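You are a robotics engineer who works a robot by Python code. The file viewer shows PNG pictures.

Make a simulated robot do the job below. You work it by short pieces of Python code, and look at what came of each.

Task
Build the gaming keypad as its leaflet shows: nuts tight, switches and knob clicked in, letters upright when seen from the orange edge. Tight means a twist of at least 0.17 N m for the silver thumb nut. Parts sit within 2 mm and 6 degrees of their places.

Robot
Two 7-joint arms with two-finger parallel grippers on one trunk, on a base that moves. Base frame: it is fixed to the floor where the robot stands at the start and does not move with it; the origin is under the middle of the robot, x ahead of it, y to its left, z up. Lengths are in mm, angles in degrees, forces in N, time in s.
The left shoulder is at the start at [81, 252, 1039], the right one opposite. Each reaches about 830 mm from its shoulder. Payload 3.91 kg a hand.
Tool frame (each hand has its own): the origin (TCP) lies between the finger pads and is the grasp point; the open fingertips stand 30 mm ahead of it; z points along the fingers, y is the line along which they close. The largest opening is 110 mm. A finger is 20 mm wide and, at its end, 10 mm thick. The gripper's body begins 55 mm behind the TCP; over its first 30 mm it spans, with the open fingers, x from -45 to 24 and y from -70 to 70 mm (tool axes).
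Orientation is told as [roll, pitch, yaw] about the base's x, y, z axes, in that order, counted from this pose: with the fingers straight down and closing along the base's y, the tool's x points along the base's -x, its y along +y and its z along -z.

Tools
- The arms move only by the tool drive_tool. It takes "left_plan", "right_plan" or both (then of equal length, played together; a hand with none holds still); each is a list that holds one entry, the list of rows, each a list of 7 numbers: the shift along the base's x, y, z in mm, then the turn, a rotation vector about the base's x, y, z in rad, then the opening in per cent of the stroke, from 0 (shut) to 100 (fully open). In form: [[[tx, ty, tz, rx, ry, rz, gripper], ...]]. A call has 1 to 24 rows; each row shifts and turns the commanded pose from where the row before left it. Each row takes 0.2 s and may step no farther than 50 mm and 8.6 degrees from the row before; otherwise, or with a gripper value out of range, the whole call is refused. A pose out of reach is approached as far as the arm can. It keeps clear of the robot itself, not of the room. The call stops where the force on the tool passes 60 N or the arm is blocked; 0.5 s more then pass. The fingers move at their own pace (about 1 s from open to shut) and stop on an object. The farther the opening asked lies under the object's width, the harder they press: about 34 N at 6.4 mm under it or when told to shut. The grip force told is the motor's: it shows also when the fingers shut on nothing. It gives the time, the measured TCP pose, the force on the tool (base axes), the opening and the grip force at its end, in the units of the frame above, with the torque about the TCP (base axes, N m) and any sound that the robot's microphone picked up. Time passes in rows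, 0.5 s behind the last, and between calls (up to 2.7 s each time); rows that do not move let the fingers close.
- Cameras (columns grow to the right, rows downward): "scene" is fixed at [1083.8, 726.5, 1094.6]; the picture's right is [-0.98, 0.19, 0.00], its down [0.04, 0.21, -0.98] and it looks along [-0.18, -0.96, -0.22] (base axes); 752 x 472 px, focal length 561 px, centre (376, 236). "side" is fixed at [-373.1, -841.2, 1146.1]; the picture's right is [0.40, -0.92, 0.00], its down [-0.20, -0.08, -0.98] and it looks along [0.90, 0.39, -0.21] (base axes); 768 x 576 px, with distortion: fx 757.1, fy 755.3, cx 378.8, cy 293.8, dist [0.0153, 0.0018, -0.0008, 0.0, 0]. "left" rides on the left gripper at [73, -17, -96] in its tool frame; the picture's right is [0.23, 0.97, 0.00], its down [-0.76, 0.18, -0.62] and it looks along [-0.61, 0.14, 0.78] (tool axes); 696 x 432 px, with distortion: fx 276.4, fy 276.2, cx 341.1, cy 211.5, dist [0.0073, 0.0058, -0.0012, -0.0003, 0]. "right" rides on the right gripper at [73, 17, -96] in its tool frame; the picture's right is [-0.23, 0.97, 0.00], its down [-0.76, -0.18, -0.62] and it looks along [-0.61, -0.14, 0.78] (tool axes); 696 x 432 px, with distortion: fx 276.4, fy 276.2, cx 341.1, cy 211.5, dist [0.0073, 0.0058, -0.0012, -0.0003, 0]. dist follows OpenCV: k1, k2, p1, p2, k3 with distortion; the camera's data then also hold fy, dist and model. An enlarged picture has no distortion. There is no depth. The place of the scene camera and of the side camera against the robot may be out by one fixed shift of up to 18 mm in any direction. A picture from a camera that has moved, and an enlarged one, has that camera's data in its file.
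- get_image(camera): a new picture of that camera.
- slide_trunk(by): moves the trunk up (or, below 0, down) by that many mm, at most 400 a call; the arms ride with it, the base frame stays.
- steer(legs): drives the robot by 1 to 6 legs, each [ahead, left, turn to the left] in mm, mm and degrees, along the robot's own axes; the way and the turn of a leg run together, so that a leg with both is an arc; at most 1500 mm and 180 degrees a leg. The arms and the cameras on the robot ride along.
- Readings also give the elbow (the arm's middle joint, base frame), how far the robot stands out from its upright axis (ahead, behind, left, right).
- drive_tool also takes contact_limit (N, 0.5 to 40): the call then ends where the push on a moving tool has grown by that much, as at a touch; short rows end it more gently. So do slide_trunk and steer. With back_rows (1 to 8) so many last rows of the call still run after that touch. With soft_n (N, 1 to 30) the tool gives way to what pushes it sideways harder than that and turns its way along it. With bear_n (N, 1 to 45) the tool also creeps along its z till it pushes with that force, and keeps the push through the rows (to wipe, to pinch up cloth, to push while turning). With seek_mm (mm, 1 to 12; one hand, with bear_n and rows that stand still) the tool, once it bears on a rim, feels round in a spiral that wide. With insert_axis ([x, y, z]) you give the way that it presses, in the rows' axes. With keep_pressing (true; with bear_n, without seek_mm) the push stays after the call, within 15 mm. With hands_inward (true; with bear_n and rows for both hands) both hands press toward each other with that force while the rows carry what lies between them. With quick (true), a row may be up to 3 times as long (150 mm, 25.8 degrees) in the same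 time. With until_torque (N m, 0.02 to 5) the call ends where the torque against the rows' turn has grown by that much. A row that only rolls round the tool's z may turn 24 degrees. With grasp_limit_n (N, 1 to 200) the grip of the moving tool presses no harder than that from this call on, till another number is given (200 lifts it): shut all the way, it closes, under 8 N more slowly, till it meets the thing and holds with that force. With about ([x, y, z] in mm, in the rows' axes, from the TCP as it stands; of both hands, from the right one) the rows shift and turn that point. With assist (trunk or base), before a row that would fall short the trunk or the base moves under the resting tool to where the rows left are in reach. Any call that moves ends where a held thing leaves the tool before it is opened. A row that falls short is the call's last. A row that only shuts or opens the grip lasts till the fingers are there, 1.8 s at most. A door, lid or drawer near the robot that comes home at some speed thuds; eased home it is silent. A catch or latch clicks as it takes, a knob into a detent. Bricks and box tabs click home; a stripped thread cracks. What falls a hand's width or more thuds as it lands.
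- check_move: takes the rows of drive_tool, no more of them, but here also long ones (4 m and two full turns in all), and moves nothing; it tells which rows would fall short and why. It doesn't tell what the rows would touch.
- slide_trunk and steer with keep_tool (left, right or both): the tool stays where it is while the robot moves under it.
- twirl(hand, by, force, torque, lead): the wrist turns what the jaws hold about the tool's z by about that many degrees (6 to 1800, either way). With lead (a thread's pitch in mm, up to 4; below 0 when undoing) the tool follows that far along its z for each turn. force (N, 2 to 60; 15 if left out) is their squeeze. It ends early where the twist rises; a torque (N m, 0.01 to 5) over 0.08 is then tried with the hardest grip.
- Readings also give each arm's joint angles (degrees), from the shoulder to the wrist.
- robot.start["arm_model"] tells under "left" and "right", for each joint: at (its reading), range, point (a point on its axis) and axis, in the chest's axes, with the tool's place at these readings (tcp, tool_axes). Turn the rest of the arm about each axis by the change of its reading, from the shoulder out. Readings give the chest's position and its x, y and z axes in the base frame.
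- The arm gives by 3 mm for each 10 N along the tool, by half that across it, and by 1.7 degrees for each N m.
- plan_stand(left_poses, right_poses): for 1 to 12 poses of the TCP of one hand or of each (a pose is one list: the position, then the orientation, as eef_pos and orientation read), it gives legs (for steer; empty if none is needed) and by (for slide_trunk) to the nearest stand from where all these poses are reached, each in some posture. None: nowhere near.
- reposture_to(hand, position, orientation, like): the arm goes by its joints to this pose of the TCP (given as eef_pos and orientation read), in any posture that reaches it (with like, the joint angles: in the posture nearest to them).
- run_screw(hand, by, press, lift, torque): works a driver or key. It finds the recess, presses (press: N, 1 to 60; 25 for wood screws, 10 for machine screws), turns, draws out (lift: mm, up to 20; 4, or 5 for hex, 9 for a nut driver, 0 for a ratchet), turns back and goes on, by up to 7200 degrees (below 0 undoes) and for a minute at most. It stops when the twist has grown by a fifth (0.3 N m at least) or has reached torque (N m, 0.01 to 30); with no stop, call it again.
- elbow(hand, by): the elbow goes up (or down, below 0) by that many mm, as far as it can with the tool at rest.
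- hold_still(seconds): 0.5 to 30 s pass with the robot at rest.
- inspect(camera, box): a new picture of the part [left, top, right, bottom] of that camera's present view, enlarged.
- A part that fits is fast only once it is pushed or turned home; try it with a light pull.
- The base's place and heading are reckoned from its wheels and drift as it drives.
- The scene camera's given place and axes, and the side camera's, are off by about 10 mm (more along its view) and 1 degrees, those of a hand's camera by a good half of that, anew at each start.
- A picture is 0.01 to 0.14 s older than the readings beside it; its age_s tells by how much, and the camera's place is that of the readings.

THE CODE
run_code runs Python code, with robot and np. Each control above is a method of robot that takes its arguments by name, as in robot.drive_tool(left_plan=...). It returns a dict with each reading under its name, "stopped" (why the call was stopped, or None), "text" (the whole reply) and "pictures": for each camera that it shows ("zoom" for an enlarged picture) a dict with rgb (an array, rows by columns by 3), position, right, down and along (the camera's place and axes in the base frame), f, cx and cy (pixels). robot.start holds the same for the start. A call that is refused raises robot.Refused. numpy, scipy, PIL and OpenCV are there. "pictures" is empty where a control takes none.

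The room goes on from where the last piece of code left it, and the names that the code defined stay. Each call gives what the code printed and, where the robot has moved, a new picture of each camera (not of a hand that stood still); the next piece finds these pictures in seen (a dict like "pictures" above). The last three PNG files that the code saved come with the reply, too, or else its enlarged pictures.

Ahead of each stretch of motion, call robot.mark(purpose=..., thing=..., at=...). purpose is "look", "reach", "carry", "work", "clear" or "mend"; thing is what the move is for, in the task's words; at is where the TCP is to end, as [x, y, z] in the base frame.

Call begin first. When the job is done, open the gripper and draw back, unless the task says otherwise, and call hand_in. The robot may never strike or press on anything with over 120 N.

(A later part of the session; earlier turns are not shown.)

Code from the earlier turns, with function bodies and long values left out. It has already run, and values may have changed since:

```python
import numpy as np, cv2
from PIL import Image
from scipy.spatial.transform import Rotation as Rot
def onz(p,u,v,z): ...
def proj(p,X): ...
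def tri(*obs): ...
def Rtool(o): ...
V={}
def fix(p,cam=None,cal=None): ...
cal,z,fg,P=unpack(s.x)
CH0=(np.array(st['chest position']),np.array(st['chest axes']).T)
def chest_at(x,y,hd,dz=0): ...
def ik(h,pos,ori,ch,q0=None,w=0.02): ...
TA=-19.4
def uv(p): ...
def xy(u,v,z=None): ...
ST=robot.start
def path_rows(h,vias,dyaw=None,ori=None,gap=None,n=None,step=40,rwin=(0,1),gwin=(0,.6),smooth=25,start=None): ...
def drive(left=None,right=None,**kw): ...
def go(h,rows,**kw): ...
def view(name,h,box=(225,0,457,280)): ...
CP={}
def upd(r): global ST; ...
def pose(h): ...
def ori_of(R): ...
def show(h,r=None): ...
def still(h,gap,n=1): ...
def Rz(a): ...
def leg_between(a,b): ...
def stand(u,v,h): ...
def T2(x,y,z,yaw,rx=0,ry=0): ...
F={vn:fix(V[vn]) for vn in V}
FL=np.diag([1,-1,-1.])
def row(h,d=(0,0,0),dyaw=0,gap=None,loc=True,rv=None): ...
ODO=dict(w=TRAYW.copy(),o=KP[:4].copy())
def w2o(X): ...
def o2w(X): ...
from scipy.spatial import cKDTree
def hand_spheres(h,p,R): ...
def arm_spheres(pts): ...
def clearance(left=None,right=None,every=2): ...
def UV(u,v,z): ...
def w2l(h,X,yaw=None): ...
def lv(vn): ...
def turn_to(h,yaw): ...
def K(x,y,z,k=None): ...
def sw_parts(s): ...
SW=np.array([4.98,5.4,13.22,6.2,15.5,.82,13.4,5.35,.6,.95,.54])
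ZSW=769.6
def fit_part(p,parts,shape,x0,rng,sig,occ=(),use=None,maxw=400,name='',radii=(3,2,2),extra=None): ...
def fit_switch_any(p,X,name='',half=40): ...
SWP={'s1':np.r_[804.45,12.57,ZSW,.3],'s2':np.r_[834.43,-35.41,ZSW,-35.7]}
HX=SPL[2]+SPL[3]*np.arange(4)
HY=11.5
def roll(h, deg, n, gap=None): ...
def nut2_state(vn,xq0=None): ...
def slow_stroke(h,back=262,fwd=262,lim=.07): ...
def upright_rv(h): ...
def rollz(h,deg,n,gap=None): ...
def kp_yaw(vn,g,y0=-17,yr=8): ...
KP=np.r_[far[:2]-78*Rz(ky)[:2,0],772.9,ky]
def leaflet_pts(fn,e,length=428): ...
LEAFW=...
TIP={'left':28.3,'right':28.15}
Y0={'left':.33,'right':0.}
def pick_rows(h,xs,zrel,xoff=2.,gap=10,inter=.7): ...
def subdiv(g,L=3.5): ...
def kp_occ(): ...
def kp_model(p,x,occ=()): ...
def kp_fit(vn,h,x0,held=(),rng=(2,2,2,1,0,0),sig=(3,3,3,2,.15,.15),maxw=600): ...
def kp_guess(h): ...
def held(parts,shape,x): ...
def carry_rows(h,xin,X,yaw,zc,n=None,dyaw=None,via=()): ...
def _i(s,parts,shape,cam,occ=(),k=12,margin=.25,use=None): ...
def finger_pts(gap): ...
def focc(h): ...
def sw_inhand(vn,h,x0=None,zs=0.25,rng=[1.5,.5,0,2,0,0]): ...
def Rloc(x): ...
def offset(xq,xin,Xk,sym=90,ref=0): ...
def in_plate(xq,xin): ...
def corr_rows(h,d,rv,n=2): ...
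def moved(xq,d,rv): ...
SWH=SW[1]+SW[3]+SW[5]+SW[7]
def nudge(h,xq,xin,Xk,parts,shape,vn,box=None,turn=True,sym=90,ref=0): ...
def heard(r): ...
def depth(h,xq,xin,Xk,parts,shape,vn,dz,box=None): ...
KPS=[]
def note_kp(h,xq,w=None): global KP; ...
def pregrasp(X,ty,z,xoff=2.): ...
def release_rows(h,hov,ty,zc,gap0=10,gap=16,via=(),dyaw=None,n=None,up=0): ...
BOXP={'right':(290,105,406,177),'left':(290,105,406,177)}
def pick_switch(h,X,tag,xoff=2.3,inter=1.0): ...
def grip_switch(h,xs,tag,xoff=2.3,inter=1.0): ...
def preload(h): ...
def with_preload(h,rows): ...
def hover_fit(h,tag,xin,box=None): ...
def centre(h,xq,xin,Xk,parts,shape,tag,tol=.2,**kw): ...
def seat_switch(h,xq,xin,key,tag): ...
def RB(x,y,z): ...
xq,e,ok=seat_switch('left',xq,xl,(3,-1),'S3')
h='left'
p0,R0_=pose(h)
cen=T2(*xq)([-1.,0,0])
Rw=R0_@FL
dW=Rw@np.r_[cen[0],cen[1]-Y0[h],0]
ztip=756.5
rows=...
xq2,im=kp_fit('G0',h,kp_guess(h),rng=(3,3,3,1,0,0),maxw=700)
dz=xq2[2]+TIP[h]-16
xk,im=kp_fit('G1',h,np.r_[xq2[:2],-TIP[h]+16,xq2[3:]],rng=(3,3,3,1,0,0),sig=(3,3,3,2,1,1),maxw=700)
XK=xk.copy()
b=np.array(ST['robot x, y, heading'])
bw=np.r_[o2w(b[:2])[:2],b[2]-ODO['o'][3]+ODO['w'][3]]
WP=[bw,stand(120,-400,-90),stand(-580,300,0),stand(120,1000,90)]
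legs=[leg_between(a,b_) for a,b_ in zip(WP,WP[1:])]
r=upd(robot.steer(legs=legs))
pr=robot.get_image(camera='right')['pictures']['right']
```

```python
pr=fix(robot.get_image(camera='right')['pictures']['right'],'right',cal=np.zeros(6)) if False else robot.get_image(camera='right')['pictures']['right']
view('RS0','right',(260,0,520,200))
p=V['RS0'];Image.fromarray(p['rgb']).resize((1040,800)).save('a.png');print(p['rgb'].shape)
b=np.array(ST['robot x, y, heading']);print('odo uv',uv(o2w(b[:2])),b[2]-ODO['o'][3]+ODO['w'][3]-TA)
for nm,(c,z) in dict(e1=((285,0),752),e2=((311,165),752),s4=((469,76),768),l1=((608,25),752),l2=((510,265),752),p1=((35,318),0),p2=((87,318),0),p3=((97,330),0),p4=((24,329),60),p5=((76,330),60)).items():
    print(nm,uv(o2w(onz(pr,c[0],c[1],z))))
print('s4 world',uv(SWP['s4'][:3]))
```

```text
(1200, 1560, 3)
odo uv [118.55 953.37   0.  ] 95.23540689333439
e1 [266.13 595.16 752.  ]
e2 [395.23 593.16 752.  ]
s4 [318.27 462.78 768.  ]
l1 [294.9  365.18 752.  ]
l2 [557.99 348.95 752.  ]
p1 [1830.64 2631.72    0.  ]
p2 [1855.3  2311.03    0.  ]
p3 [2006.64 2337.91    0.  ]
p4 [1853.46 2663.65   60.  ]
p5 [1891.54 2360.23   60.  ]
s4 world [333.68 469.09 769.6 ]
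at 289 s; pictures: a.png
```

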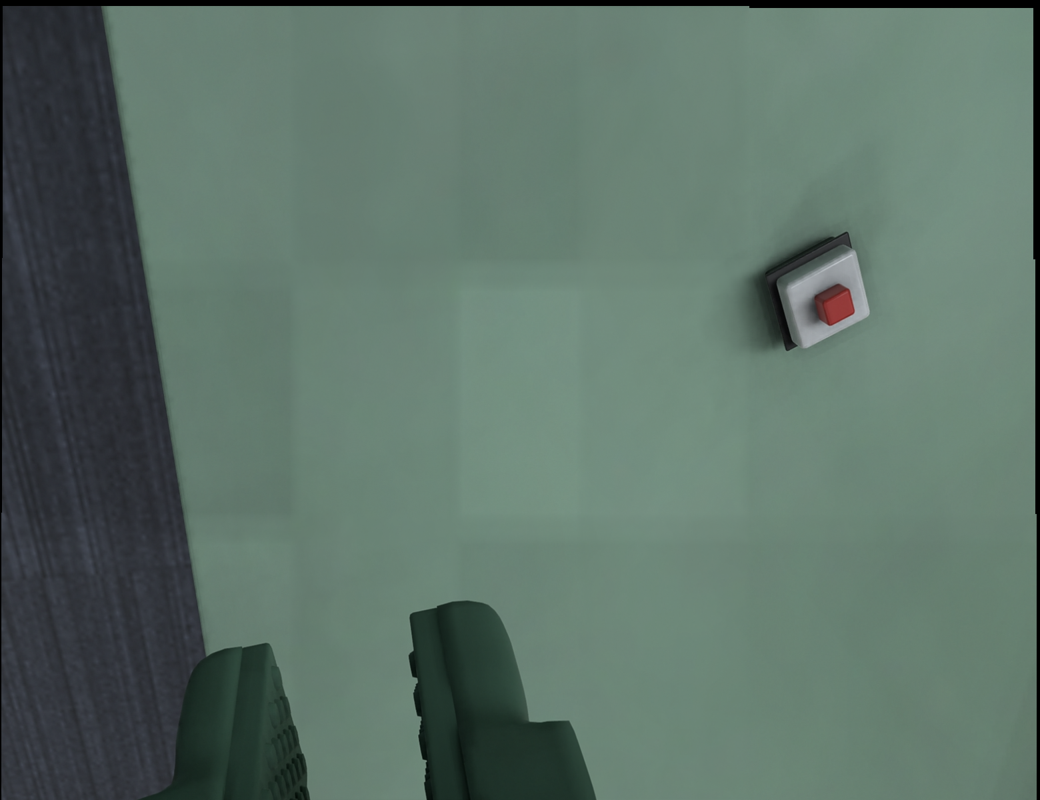

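```python
p=fix(V['RS0'],'right')
X4,im=fit_switch_any(p,UV(318,463,ZSW),'s4',half=90);Image.fromarray(im).save('a.png')
e1=onz(p,102*1.5,8*1.5,752);e2=onz(p,205*1.5,650*1.5,752);ang=np.degrees(np.arctan2(*(e2-e1)[[1,0]]));print('edge',ang,'s4 yaw',X4[3],SWP['s4'][3])
ODO_L=dict(ODO)
dyaw=ang-TA
ODO={'w':np.r_[SWP['s4'][:3],0.],'o':np.r_[X4[:3],dyaw]}
print('dyaw',dyaw,uv(o2w(e1)),uv(o2w(e2)))
def here():
    b=np.array(ST['robot x, y, heading']);return np.r_[o2w(b[:2])[:2],b[2]-ODO['o'][3]+ODO['w'][3]]
bw=here();print(uv(bw[:2]),bw[2]-TA)
print({k:np.round(uv(v),0).tolist() for k,v in P.items()})
```

```text
s4 fit [ 654.39 -334.11  769.6     5.05    0.      0.  ] score 0.98
edge -19.562356554763085 s4 yaw 5.054965708924996 5.355306159769262
dyaw -0.16235655476308608 [279.76 598.54 752.  ] [403.61 598.54 752.  ]
[120.55 948.62] 93.66235655476308
{'S': [49.0, 84.0, 763.0], 'A': [197.0, 288.0, 763.0], 'Q': [149.0, 145.0, 763.0], 'E': [142.0, 91.0, 763.0], 'R': [208.0, 122.0, 763.0], 'D': [47.0, 353.0, 763.0], 'W': [840.0, 424.0, 763.0], 'n1': [232.0, 50.0, 764.0], 'n2': [84.0, 226.0, 764.0], 's1': [324.0, 98.0, 767.0], 's2': [369.0, 132.0, 767.0], 's4': [334.0, 469.0, 767.0], 's5': [781.0, 413.0, 767.0], 's6': [869.0, 531.0, 767.0], 'p0': [157.0, 521.0, 768.0], 'p1': [146.0, 513.0, 768.0], 'p2': [140.0, 505.0, 768.0], 'p3': [139.0, 521.0, 768.0], 'p4': [135.0, 514.0, 768.0], 'p5': [135.0, 490.0, 768.0], 'p6': [132.0, 519.0, 768.0], 'p7': [123.0, 515.0, 768.0], 'p8': [120.0, 510.0, 768.0], 'p9': [117.0, 525.0, 768.0], 'p10': [112.0, 495.0, 768.0], 'p11': [105.0, 507.0, 768.0], 'p12': [96.0, 533.0, 768.0], 'p13': [94.0, 515.0, 768.0], 'p14': [92.0, 510.0, 768.0], 'p15': [91.0, 493.0, 768.0], 'p16': [89.0, 514.0, 768.0], 'p17': [72.0, 505.0, 768.0], 'p18': [58.0, 532.0, 768.0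]}
at 289 s; pictures: a.png
```

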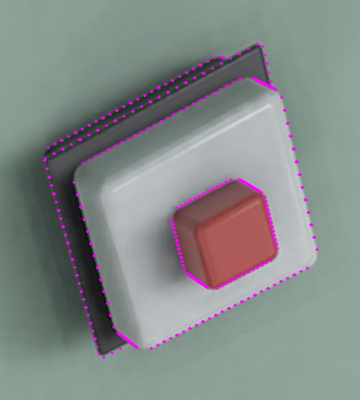

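```python
treeW=cKDTree(LEAFW)
def test(h,st,u,v,z,ty_rel,q0):
    ch=chest_at(*st,dz=ST['chest position'][2]-CH0[0][2]);pos=xy(u,v,z);ori=[0,0,st[2]+ty_rel]
    q,e,pts=ik(h,pos,ori,ch,q0);S=np.r_[hand_spheres(h,pos,Rtool(ori)),arm_spheres(pts)];d=treeW.query(S[:,:3])[0]-S[:,3]
    return q.round().astype(int).tolist(),round(e,1),round(d.min()),int(d.argmin())
qR=ST['right_joint angles'];qL=ST['left_joint angles']
for su in(620,650):
    st=stand(su,895,90);print('stand',su)
    for nm,(u,v) in dict(c1=(496,525),kn=(423,525),s5=(781,413),s6=(869,531),W=(840,424),F=(930,533),knob=(830,350),s7=(1265,388),s8=(1100,400)).items():
        print(nm,[test('right',st,u,v,795,t,qR) for t in((-90,) if nm in('c1','kn') else(-90,0))])
    print('L s4',test('left',st,334,469,795,90,qL),'kp',test('left',st,470,525,786,90,qL))
```

```text
stand 620
c1 [([111, -7, -89, 95, -102, 93, 11], np.float64(0.0), 123, 9)]
kn [([113, -20, -90, 78, -101, 91, 7], np.float64(0.0), 120, 9)]
s5 [([111, 40, -84, 110, -100, 91, -20], np.float64(0.0), 44, 9), ([114, 40, -88, 110, -99, 89, -109], np.float64(0.0), 53, 17)]
s6 [([107, 63, -84, 137, -102, 89, -16], np.float64(0.0), 160, 8), ([110, 64, -88, 137, -101, 88, -106], np.float64(0.0), 176, 8)]
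W [([110, 50, -84, 115, -100, 90, -25], np.float64(0.0), 67, 8), ([113, 50, -87, 115, -99, 88, -115], np.float64(0.0), 79, 8)]
F [([107, 75, -84, 137, -101, 86, -28], np.float64(0.0), 162, 8), ([109, 75, -86, 137, -101, 85, -118], np.float64(0.0), 186, 0)]
knob [([112, 41, -84, 97, -99, 89, -34], np.float64(0.0), 10, 8), ([114, 41, -87, 97, -97, 88, -124], np.float64(0.0), 23, 8)]
s7 [([110, 71, -81, 61, -92, 84, -101], np.float64(0.0), 35, 9), ([136, 75, -117, 75, -90, 74, -172], np.float64(42.1), 48, 18)]
s8 [([109, 74, -82, 95, -94, 84, -69], np.float64(0.0), 46, 9), ([110, 74, -83, 95, -94, 84, -159], np.float64(0.0), 60, 18)]
L s4 ([112, 64, -88, 125, -99, 86, -29], np.float64(0.0), 68, 0) kp ([111, 43, -90, 132, -103, 90, 0], np.float64(0.0), 117, 0)
stand 650
c1 [([112, -12, -90, 88, -102, 92, 10], np.float64(0.0), 123, 9)]
kn [([112, -23, -90, 73, -101, 89, 5], np.float64(8.6), 120, 9)]
s5 [([111, 35, -85, 109, -100, 91, -17], np.float64(0.0), 44, 9), ([114, 35, -88, 109, -99, 89, -106], np.float64(0.0), 53, 17)]
s6 [([107, 57, -84, 137, -102, 91, -11], np.float64(0.0), 160, 8), ([111, 57, -88, 137, -102, 89, -100], np.float64(0.0), 176, 8)]
W [([110, 45, -84, 114, -100, 91, -21], np.float64(0.0), 67, 8), ([113, 45, -88, 114, -99, 88, -111], np.float64(0.0), 79, 8)]
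F [([107, 70, -84, 138, -101, 88, -22], np.float64(0.0), 162, 8), ([109, 70, -87, 138, -101, 87, -112], np.float64(0.0), 186, 0)]
knob [([112, 37, -84, 96, -99, 90, -31], np.float64(0.0), 10, 8), ([115, 37, -87, 96, -97, 88, -121], np.float64(0.0), 23, 8)]
s7 [([110, 73, -81, 68, -92, 84, -95], np.float64(0.0), 35, 9), ([131, 75, -110, 77, -90, 76, -172], np.float64(28.9), 48, 18)]
s8 [([109, 72, -82, 99, -95, 85, -64], np.float64(0.0), 46, 9), ([110, 72, -83, 99, -95, 85, -154], np.float64(0.0), 60, 18)]
L s4 ([112, 68, -88, 124, -98, 85, -35], np.float64(0.0), 68, 0) kp ([111, 49, -90, 134, -103, 89, -5], np.float64(0.0), 117, 0)
at 289 s; pictures: none, as the robot has not moved
```

```python
tgt=stand(612,897,90);leg=leg_between(here(),tgt);print(leg)
robot.mark(purpose='carry',thing='keypad',at=list(map(float,UV(516,497,850))))
r=upd(robot.steer(legs=[leg]));CP['left']=CP['right']=None
print([l for l in r['text'].split('\n') if any(k in l for k in('cut','stop','heard','heading','force'))]);bw=here();print(uv(bw[:2]),bw[2]-TA)
Image.fromarray(robot.get_image(camera='right')['pictures']['right']['rgb']).resize((1044,648)).save('a.png')
```

```text
[35.895588648396526, -492.9333720118011, -3.662356554763079]
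['left_force: [-0.5, 0.4, -5.6]', 'left_grip_force: 33.3', 'right_force: [-0.4, 0.6, 0.1]', 'right_grip_force: 0.0', 'robot x, y, heading: [771.4, -829.4, 69.7]']
[609.77 896.61] 89.2623565547631
at 294 s; pictures: scene, right, left, side, a.png
```

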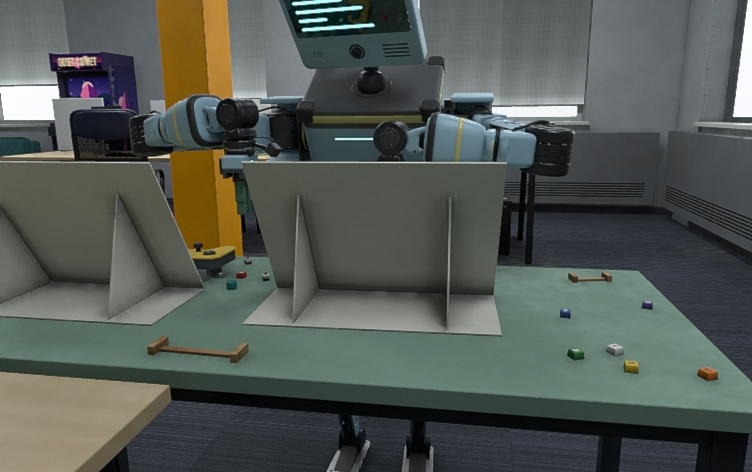

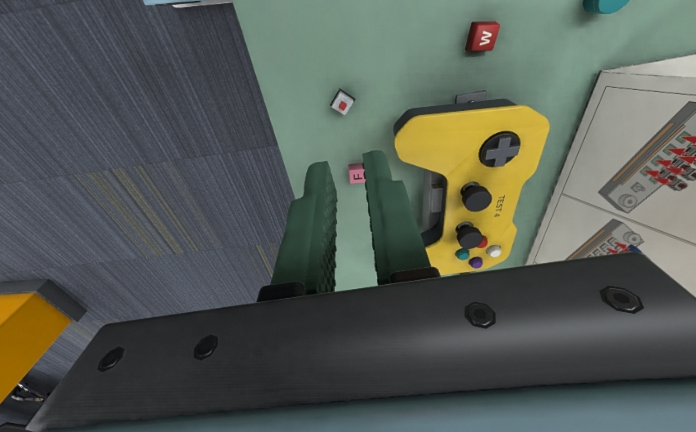

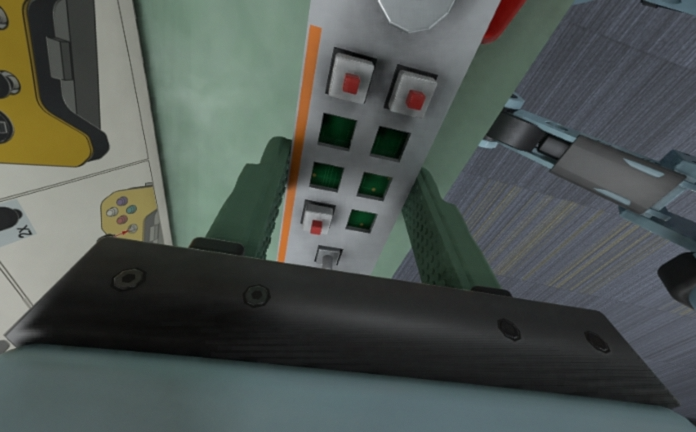

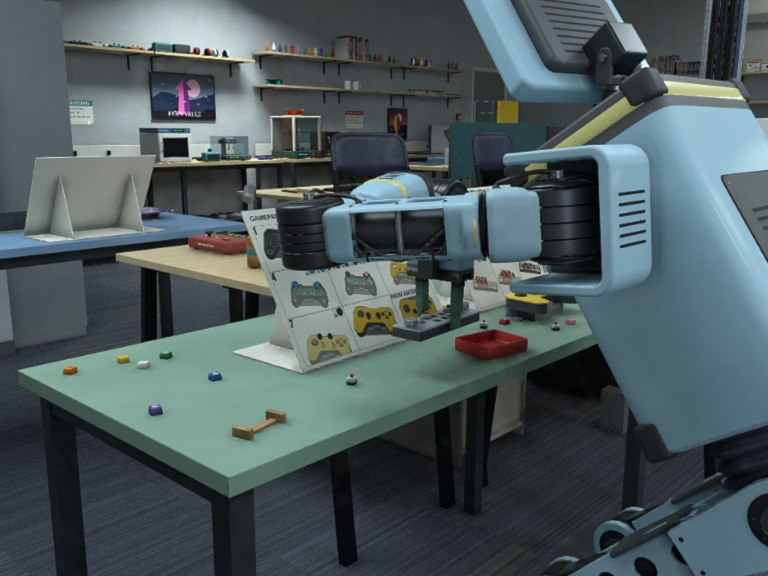

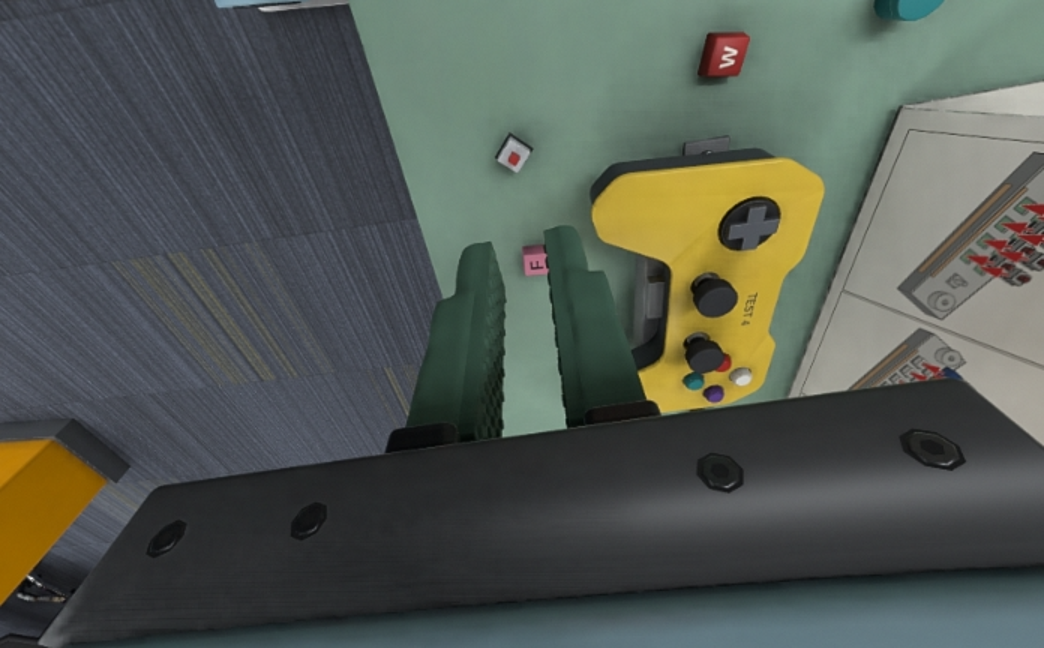

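```python
view('RS1','right',(230,0,650,290));p=fix(V['RS1'],'right');print(p['rgb'].shape)
Image.fromarray(p['rgb']).resize((1260,870)).save('a.png')
pp=robot.get_image(camera='right')['pictures']['right']
X6,im=fit_switch_any(p,onz(pp,342,104,ZSW),'s6',half=90);Image.fromarray(im).save('b.png');print(uv(o2w(X6[:3])),uv(SWP['s6'][:3]))
```

```text
(1740, 2520, 3)
s6 fit [1135.27 -574.21  769.6    28.87    0.      0.  ] score 1.00
[867.19 534.32 769.6 ] [869.01 530.87 769.6 ]
at 294 s; pictures: a.png, b.png
```

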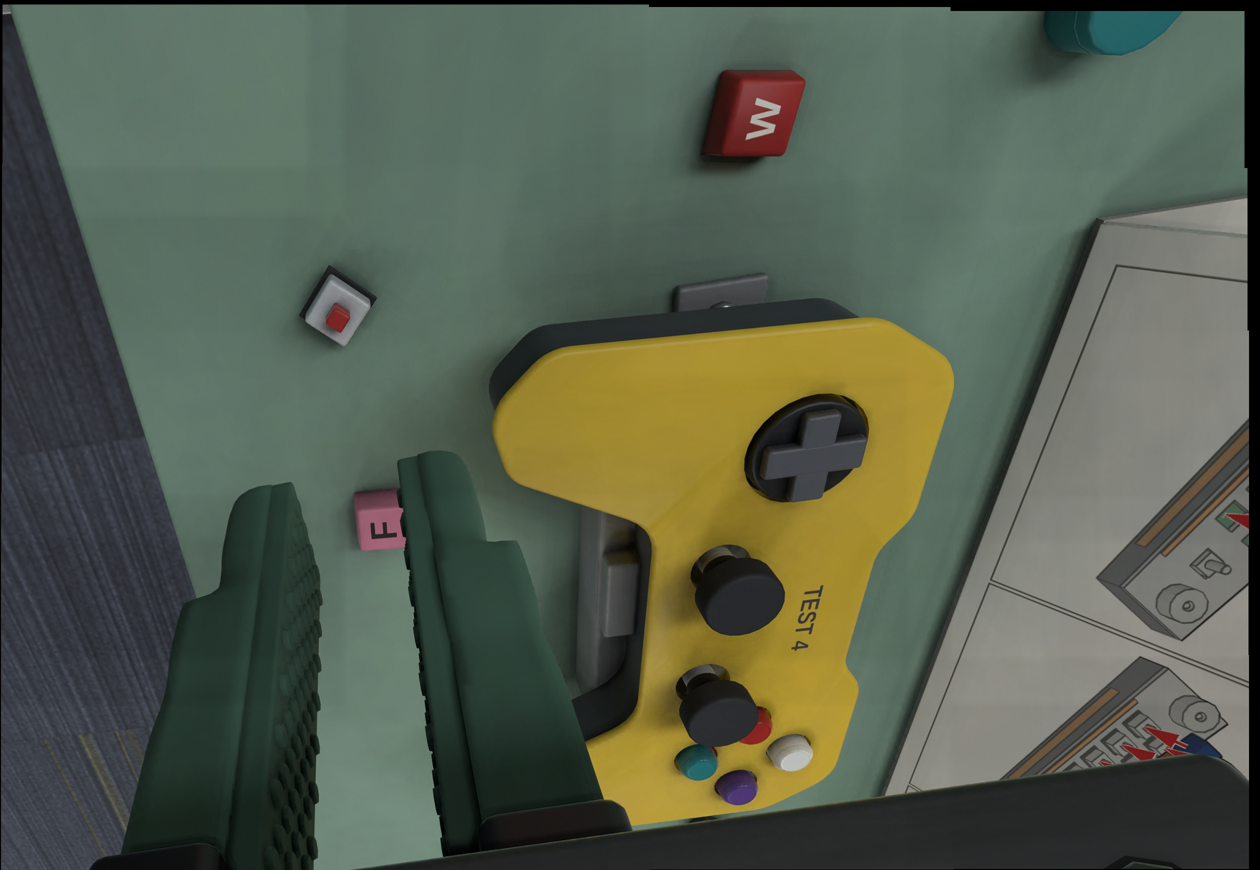

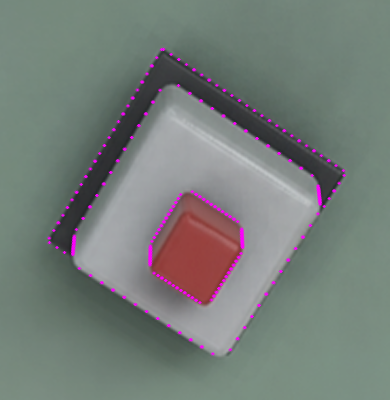

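```python
ODO={'w':np.r_[SWP['s6'][:3],0.],'o':np.r_[X6[:3],-0.1]}
ps=F['sd0'];print(ps['rgb'].shape)
c=proj(ps,xy(1000,440,790))[0];print(c)
x0,y0=int(c[0]-480),int(c[1]-170)
im=ps['rgb'][y0:y0+400,x0:x0+1000];Image.fromarray((255*(im/255.)**.75).astype(np.uint8)).resize((1500,600),Image.LANCZOS).save('a.png');print(x0,y0)
```

```text
(2040, 4200, 3)
[3300.91  757.17]
2820 587
at 294 s; pictures: a.png
```

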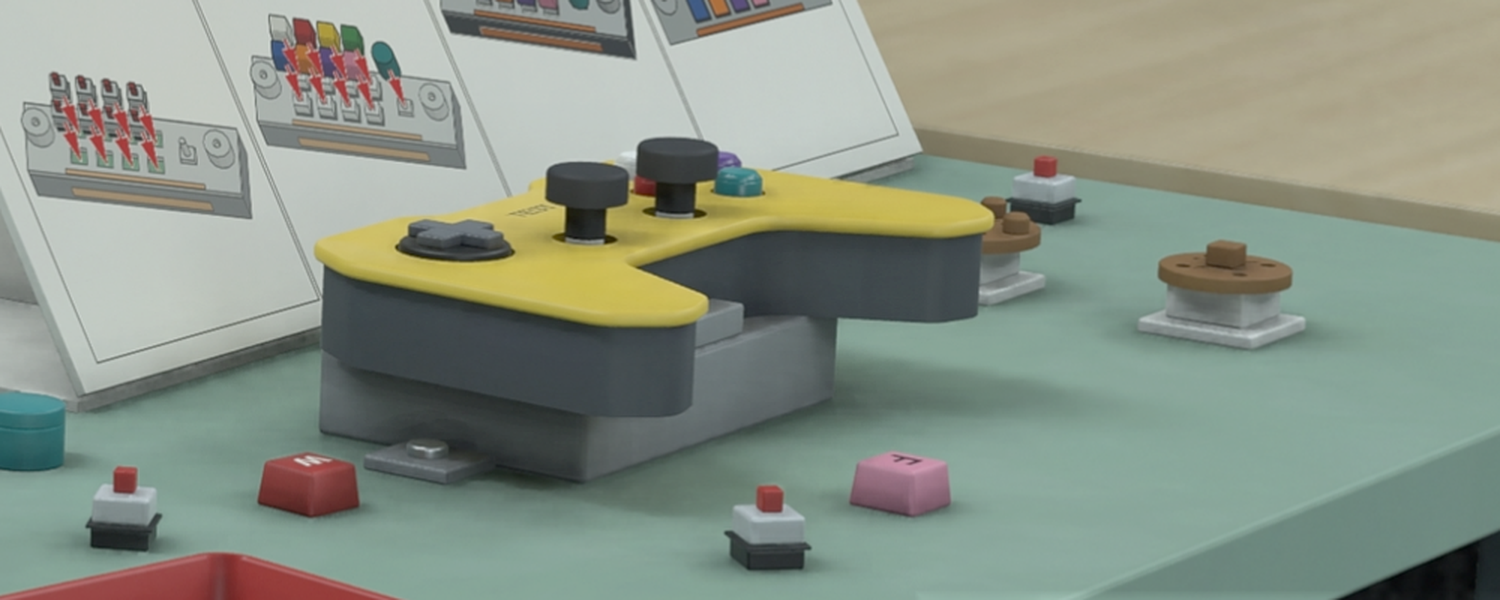

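```python
def pw(p):
    q=dict(p);Rr=Rz(ODO['w'][3]-ODO['o'][3]);q['position']=o2w(p['position'])
    for k in('right','down','along'): q[k]=Rr@p[k]
    return q
pR=pw(fix(V['RS1'],'right'))
sp=lambda x,y:(x0+x/1.5,y0+y/1.5)
for nm,a,b_ in(('stick1',(587,170),(744,597)),('stick2',(678,146),(722,712)),('dpad',(455,229),(817,454)),('teal',(738,174),(699,763)),('W',(310,460),(763,119)),('F',(902,460),(385,527))):
    X=tri((ps,*sp(*a)),(pR,b_[0]*2,b_[1]*2));print(nm,uv(X[0]) if isinstance(X,tuple) else uv(X),X[1] if isinstance(X,tuple) else '')
outl=[(555,347),(510,385),(492,430),(515,483),(645,527),(640,715),(590,740),(630,825),(760,805),(835,775),(858,690),(880,545),(920,510),(953,380),(885,320)]
CT=np.array([onz(pR,2*a,2*b_,800) for a,b_ in outl]);print(np.round([uv(c_)[:2] for c_ in CT]).tolist())
print('dark',uv(onz(pR,2*705,2*818,758)),'leaf2',uv(onz(pR,2*1100,2*219,754)),uv(onz(pR,2*885,2*795,754)),'knob',uv(onz(pR,2*1135,2*15,766)),'edge',uv(onz(pR,2*10,2*10,752)),uv(onz(pR,2*197,2*598,752)))
print(uv(LEAFW[0]),[uv(q_).round() for q_ in LEAFW[LEAFW[:,2]<756][[0,44,45,-1]]])
LB=np.array([uv(q_) for q_ in LEAFW if q_[2]<756]);print(LB[LB[:,1]>320][::6].round().tolist())
```

```text
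stick1 [937.28 437.87 820.86] [0.0, 0.0]
stick2 [977.42 438.81 821.14] [0.4, 0.4]
dpad [906.54 420.42 808.25] [0.0, 0.0]
teal [1011.67  436.91  808.75] [0.1, 0.1]
W [841.03 424.59 762.75] [0.2, 0.2]
F [937.3  526.66 762.98] [0.4, 0.4]
[[874.0, 481.0], [881.0, 491.0], [892.0, 496.0], [907.0, 491.0], [926.0, 457.0], [996.0, 454.0], [1005.0, 469.0], [1051.0, 454.0], [1047.0, 410.0], [1035.0, 387.0], [996.0, 388.0], [942.0, 394.0], [932.0, 386.0], [897.0, 388.0], [879.0, 407.0]]
dark [1105.84  407.42  758.  ] leaf2 [879.86 330.59 754.  ] [1107.71  331.06  754.  ] knob [833.33 348.97 766.  ] edge [792.96 595.53 752.  ] [961.75 595.97 752.  ]
[313.87 375.57 755.  ] [array([314., 376., 755.]), array([741., 357., 755.]), array([397., 372., 755.]), array([ 959., -322.,  755.])]
[[314.0, 376.0, 755.0], [372.0, 373.0, 755.0], [430.0, 371.0, 755.0], [489.0, 368.0, 755.0], [547.0, 366.0, 755.0], [605.0, 363.0, 755.0], [664.0, 361.0, 755.0], [722.0, 358.0, 755.0], [659.0, 361.0, 755.0], [907.0, 332.0, 755.0], [966.0, 332.0, 755.0], [1024.0, 332.0, 755.0], [1083.0, 332.0, 755.0], [1141.0, 332.0, 755.0], [1199.0, 332.0, 755.0], [1258.0, 332.0, 755.0], [961.0, 332.0, 755.0]]
at 294 s; pictures: none, as the robot has not moved
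```

```python
from matplotlib.path import Path as _P
```

```text
Traceback (most recent call last):
  File "code115", line 1, in <module>
    from matplotlib.path import Path as _P
ModuleNotFoundError: No module named 'matplotlib'
at 294 s; pictures: none, as the robot has not moved
```

```python
CT=np.array([onz(pR,2*a,2*b_,803) for a,b_ in outl]+[xy(1055,495,803),xy(1035,497,803)])
def ctl_cloud():
    pts=[];hull=cv2.convexHull(CT[:,:2].astype(np.float32))[:,0]
    lo,hi=hull.min(0),hull.max(0)
    for x in np.arange(lo[0],hi[0],4):
        for y in np.arange(lo[1],hi[1],4):
            if cv2.pointPolygonTest(hull,(float(x),float(y)),False)>=0: pts.append([x,y,809])
    for a,b_ in zip(hull,np.roll(hull,1,0)):
        for t in np.linspace(0,1,int(np.linalg.norm(a-b_)/3)+2):
            for z in range(755,805,4): pts.append([*(a*t+b_*(1-t)),z])
    for u,v in((937,438),(977,439)):
        for a in np.radians(np.arange(0,360,30)):
            for z in(812,816,822): pts.append(xy(u+10*np.cos(a),v+10*np.sin(a),z))
    return np.array(pts)
CTL=ctl_cloud()
def finger_cloud(gap):
    return np.array([[x,s_*(gap/2+y),z] for s_ in(-1,1) for x in(-10,0,10) for y,z in((0,28.3),(10.5,25),(11,16),(11,8),(17,4),(18,-10),(19,-25),(21,-45),(0,0),(0,-25))])
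def fclear(h,rows,cloud=None):
    tree=cKDTree(np.array([w2o(q_) for q_ in (CTL if cloud is None else cloud)]));p,R=pose(h);p=p.copy();best=(1e9,)
    for i,rw in enumerate(rows):
        for k in range(3):
            p=p+np.array(rw[:3])/3;R=Rot.from_rotvec(np.array(rw[3:6])/3).as_matrix()@R
            d=tree.query(p+finger_cloud(rw[6]*1.1)@R.T)[0].min();S=hand_spheres(h,p,R)[:17];d2=(tree.query(S[:,:3])[0]-S[:,3]).min()
            best=min(best,(round(min(d,d2),1),i))
    return best
# left: keypad to its spot
pL=pose('left')[0];zdown=752+20.5-XK[2]
tL=UV(466,520,zdown+5);rl=path_rows('left',[np.r_[tL[:2],pL[2]-15],tL],dyaw=0,ori=[0,0,ori_of(pose('left')[1])[2]],n=8,smooth=25)
ty=28.87;hov=pregrasp(X6[:3],ty,816);rr=path_rows('right',[hov],dyaw=turn_to('right',ty),ori=[0,0,ty],n=8,gap=16)
print(fclear('right',rr));clearance(left=rl,right=rr)
robot.mark(purpose='carry',thing='keypad',at=list(map(float,UV(466,520,zdown))))
r=drive(left=rl,right=rr);show('left');show('right')
r=go('left',[row('left',(0,0,-2))]*5,contact_limit=5);print(heard(r))
xs,im=pick_switch('right',X6,'S6')
```

```text
(np.float64(21.5), 6)
clearance {'left': (116, 7, 1), 'right': (169, 7, 8), 'between': (146, 0)} q end {'left': [110.0, 43.0, -89.0, 132.0, -102.0, 91.0, 3.0], 'right': [109.0, 64.0, -83.0, 137.0, -98.0, 91.0, -67.0]}
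left t 295.5 pos [ 757.95 -425.92  787.11] ori [ -0.09  -0.03 163.82] F [0.2, 0.0, -6.0] T [-0.02, -0.02, 0.03] gap 57.7 33.7 q [109.3, 43.2, -88.3, 131.6, -102.9, 90.9, 2.4] elbow [461.2, -357.1, 980.6] | stopped: None
right t 295.5 pos [1136.37 -573.55  814.72] ori [-0.17  0.18 28.7 ] F [0.3, 0.4, 0.6] T [-0.02, 0.02, -0.01] gap 15.6 0.1 q [108.7, 63.6, -82.3, 136.8, -98.2, 91.1, -66.4] elbow [1357.8, -783.3, 1006.0] | stopped: None
STOPPED stopped in row 4 (left hand): the force on the tool changed by as much as was asked; the commanded pose now lies on the row's line, as far along as the tool got
left t 296.8 pos [ 758.18 -426.46  786.07] ori [ -0.01  -0.05 163.75] F [0.2, 0.4, -5.1] T [0.03, 0.01, 0.01] gap 57.7 34.2 q [109.1, 43.2, -88.4, 131.5, -103.2, 90.8, 2.3] elbow [457.5, -356.8, 981.2] | stopped: stopped in row 4 (left hand): the force on the tool changed by as much as was asked; the commanded pose now lies on the row's line, as far along as the tool got
["stopped in row 4 (left hand): the force on the tool changed by as much as was asked; the commanded pose now lies on the row's line, as far along as the tool got"]
S6 fit [  2.12  -0.22 -44.56   0.33   0.     0.  ] score 0.94
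at 297 s; pictures: scene, right, left, side, b.png
```

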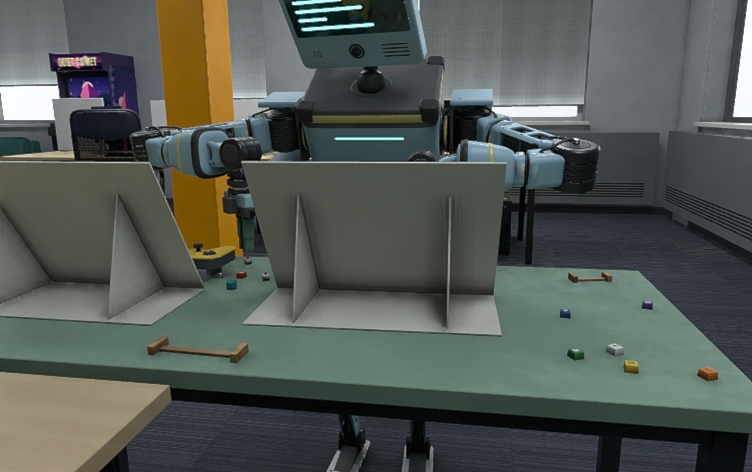

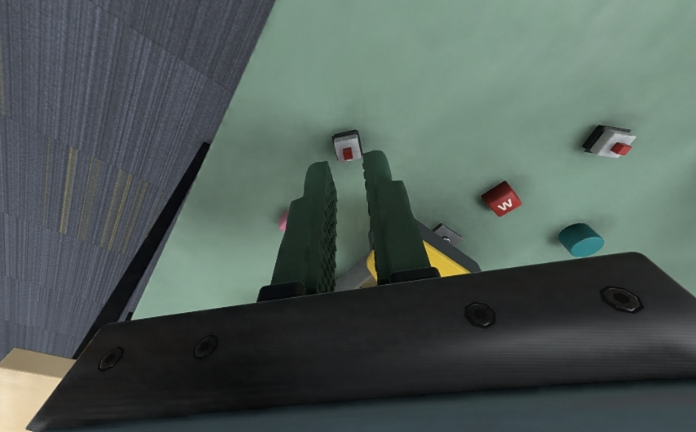

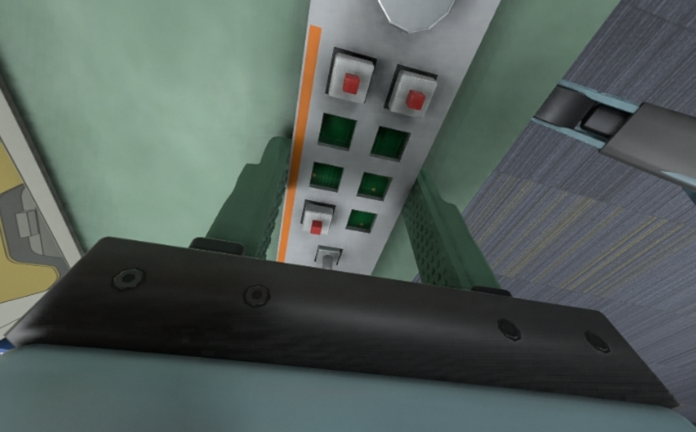

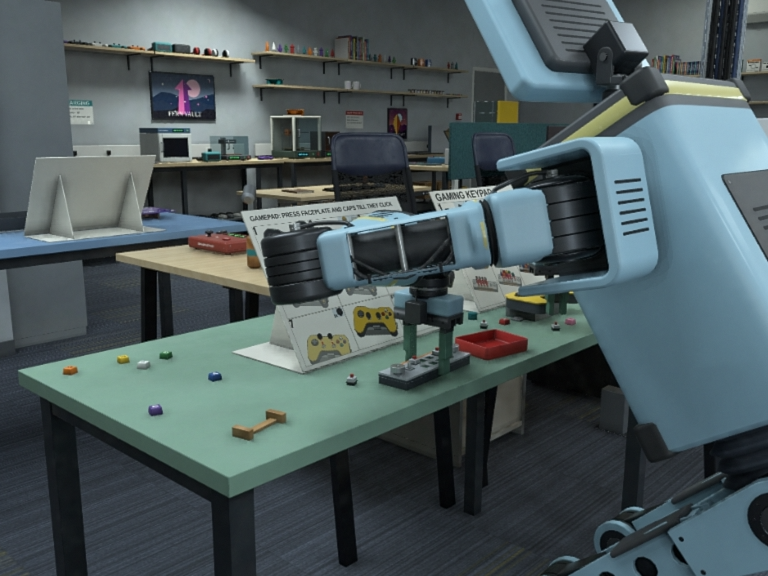

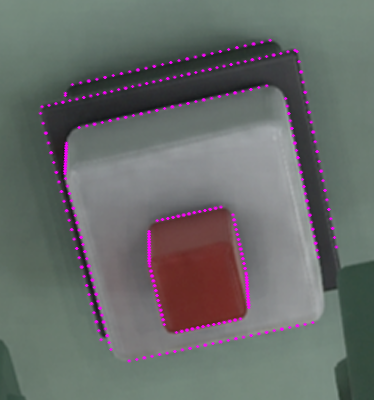

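```python
KPS.clear();note_kp('left',XK);KP[2]=772.5;print(KP)
xs6=xs.copy()
X4=np.r_[w2o(SWP['s4'][:3]),5.1];ty=185.1
hov=pregrasp(X4[:3],ty,816)
rl=release_rows('left',hov,ty,832,gap0=70,gap=16)
zz=pose('left')[0][2]+np.cumsum([r_[2] for r_ in rl]);k=int(np.argmax(zz>826))+1
for i,r_ in enumerate(rl): r_[6]=(70 if i<k else 16)/1.1
rl=[row('left',(0,0,-1.2),gap=0)]+rl;rl[2][2]+=1.2
rr=pick_rows('right',xs6,-SW[1],2.3,inter=1.0)
print(len(rl),len(rr),fclear('right',rr),np.round(np.cumsum(np.array(rl)[:,:3],0)).tolist())
robot.mark(purpose='reach',thing='switch',at=list(map(float,hov)))
r=drive(left=rl[:2]);r=drive(left=rl[2:]+still('left',16,2),right=rr,grasp_limit_n=18);show('left');show('right')
view('S6b','right',(290,125,406,197));xr,im=sw_inhand('S6b','right',[2.3,0,0,0],0);Image.fromarray(im).save('c.png')
view('S4a','left',BOXP['left']);X4,im=fit_switch_any(fix(V['S4a'],'left'),X4[:3],'s4',half=120);print(X4)
y0=(X4[3]-ori_of(pose('left')[1])[2]+45)%90-45
xs,im=fit_part(lv('S4a'),sw_parts,SW,np.r_[w2l('left',X4[:3]),y0,0,0],[2,2,0,3,0,0],[2,2,.5,3,0,0],occ=focc('left'),name='S4');Image.fromarray(im).save('b.png')
```

```text
[ 756.29 -425.64  772.5   163.78]
9 6 (np.float64(24.9), 5) [[0.0, 0.0, -1.0], [0.0, 0.0, -1.0], [0.0, 0.0, 21.0], [-9.0, 7.0, 44.0], [-32.0, 26.0, 46.0], [-57.0, 46.0, 46.0], [-80.0, 66.0, 46.0], [-101.0, 83.0, 45.0], [-109.0, 89.0, 30.0]]
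left t 299.9 pos [ 650.04 -338.72  817.05] ori [  -0.07    0.1  -174.71] F [-0.2, 0.1, -0.5] T [0.02, 0.0, 0.01] gap 20.0 0.1 q [111.1, 64.6, -82.6, 126.6, -96.5, 90.1, -2.8] elbow [347.4, -411.4, 1013.1] | stopped: None
right t 299.9 pos [1136.39 -576.01  793.05] ori [-0.09  0.22 29.14] F [-1.0, -0.8, 2.8] T [0.03, 0.01, 0.04] gap 4.3 17.6 q [105.9, 63.4, -83.8, 136.1, -102.0, 89.1, -67.2] elbow [1358.8, -785.1, 994.0] | stopped: None
S6b in hand fit [  1.53  -0.08 -22.75   0.17   0.     0.  ] score 0.80
s4 fit [ 657.38 -332.94  769.6     4.9     0.      0.  ] score 0.95
[ 657.38 -332.94  769.6     4.9     0.      0.  ]
S4 fit [  7.52   4.95 -48.04  -0.33   0.     0.  ] score 0.93
at 300 s; pictures: scene, right, left, side, c.png, b.png
```

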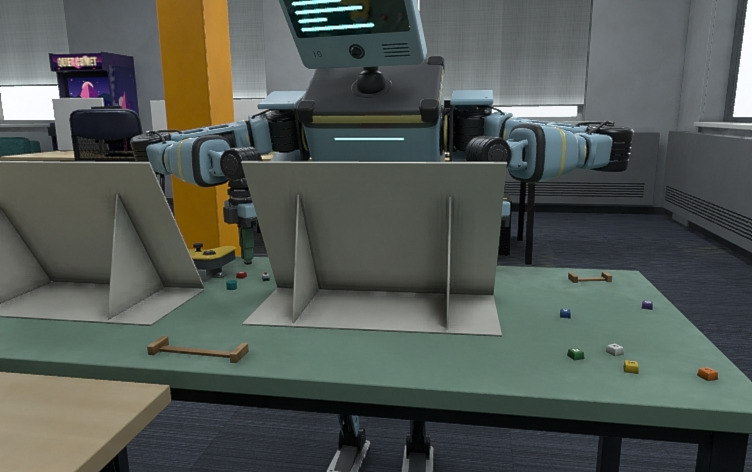

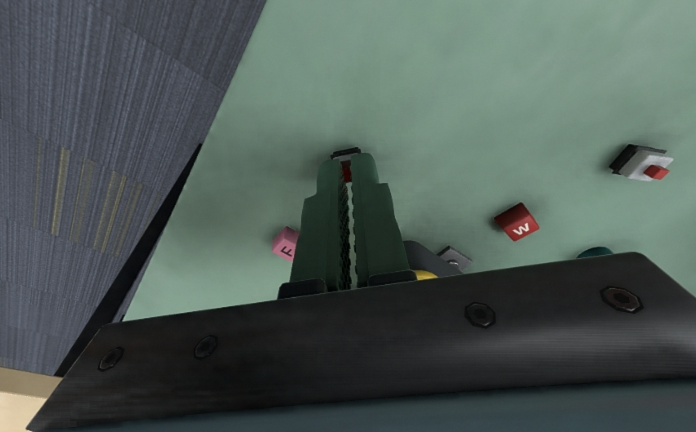

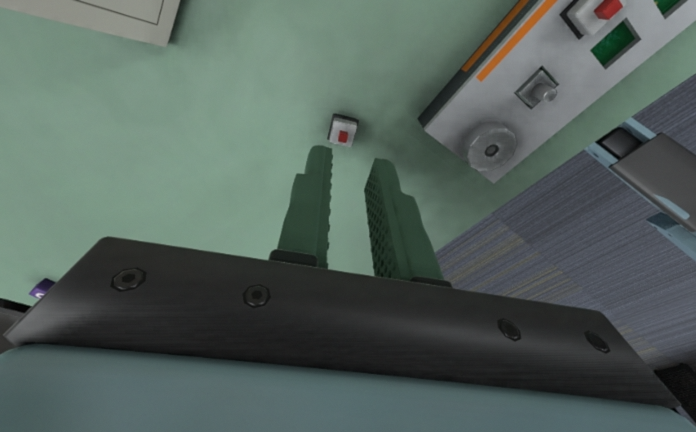

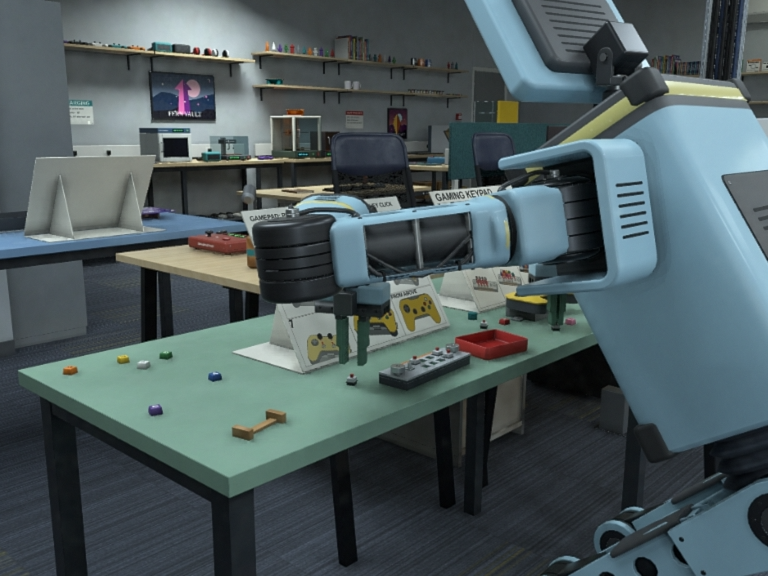

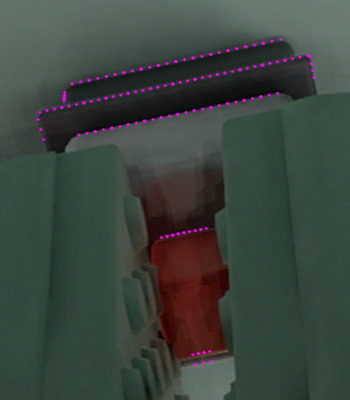

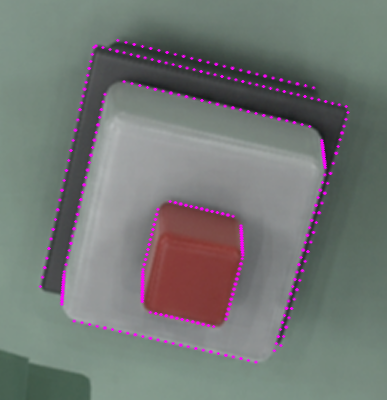

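```python
h='left'
robot.mark(purpose='reach',thing='switch',at=list(map(float,np.r_[X4[:2],792])))
xl=grip_switch(h,xs,'S4')
if 3<ST['left_finger_gap']<6:
    hole=np.array([HX[3],HY,0]);rows,tg=carry_rows(h,xl,K(HX[3],HY,SWH+3.5),KP[3]+180,840);rows=with_preload(h,rows)
    robot.mark(purpose='carry',thing='switch',at=list(map(float,tg)))
    r=go(h,rows);xq,xl2=hover_fit(h,'S4h',xl);print(in_plate(xq,xl2)-hole,KP)
```

```text
left t 301.7 pos [ 654.41 -334.31  791.32] ori [   0.05    0.08 -175.21] F [-0.3, -0.7, 3.0] T [-0.03, -0.06, -0.03] gap 3.6 26.4 q [108.2, 63.4, -83.9, 124.6, -99.9, 87.5, -3.8] elbow [357.6, -407.4, 999.3] | stopped: None
S4b in hand fit [  3.22   0.31 -22.9    0.01   0.     0.  ] score 0.84
left t 303.8 pos [ 735.86 -430.91  817.64] ori [  0.06  -0.1  163.96] F [-0.2, -0.7, -0.9] T [-0.01, 0.01, -0.03] gap 4.2 17.6 q [111.4, 47.9, -84.4, 136.4, -97.9, 93.6, 2.2] elbow [435.4, -366.6, 994.7] | stopped: None
S4h in hand fit [  3.22   0.31 -22.9    0.09   0.     0.  ] score 0.95
S4h plate [ 21.02  11.49 -45.61 179.9    0.07   0.06] n 143 score 1.00
[-0.28 -0.26 22.72] [ 757.72 -425.67  772.15  163.82]
at 304 s; pictures: scene, left, side, c.png, b.png
```

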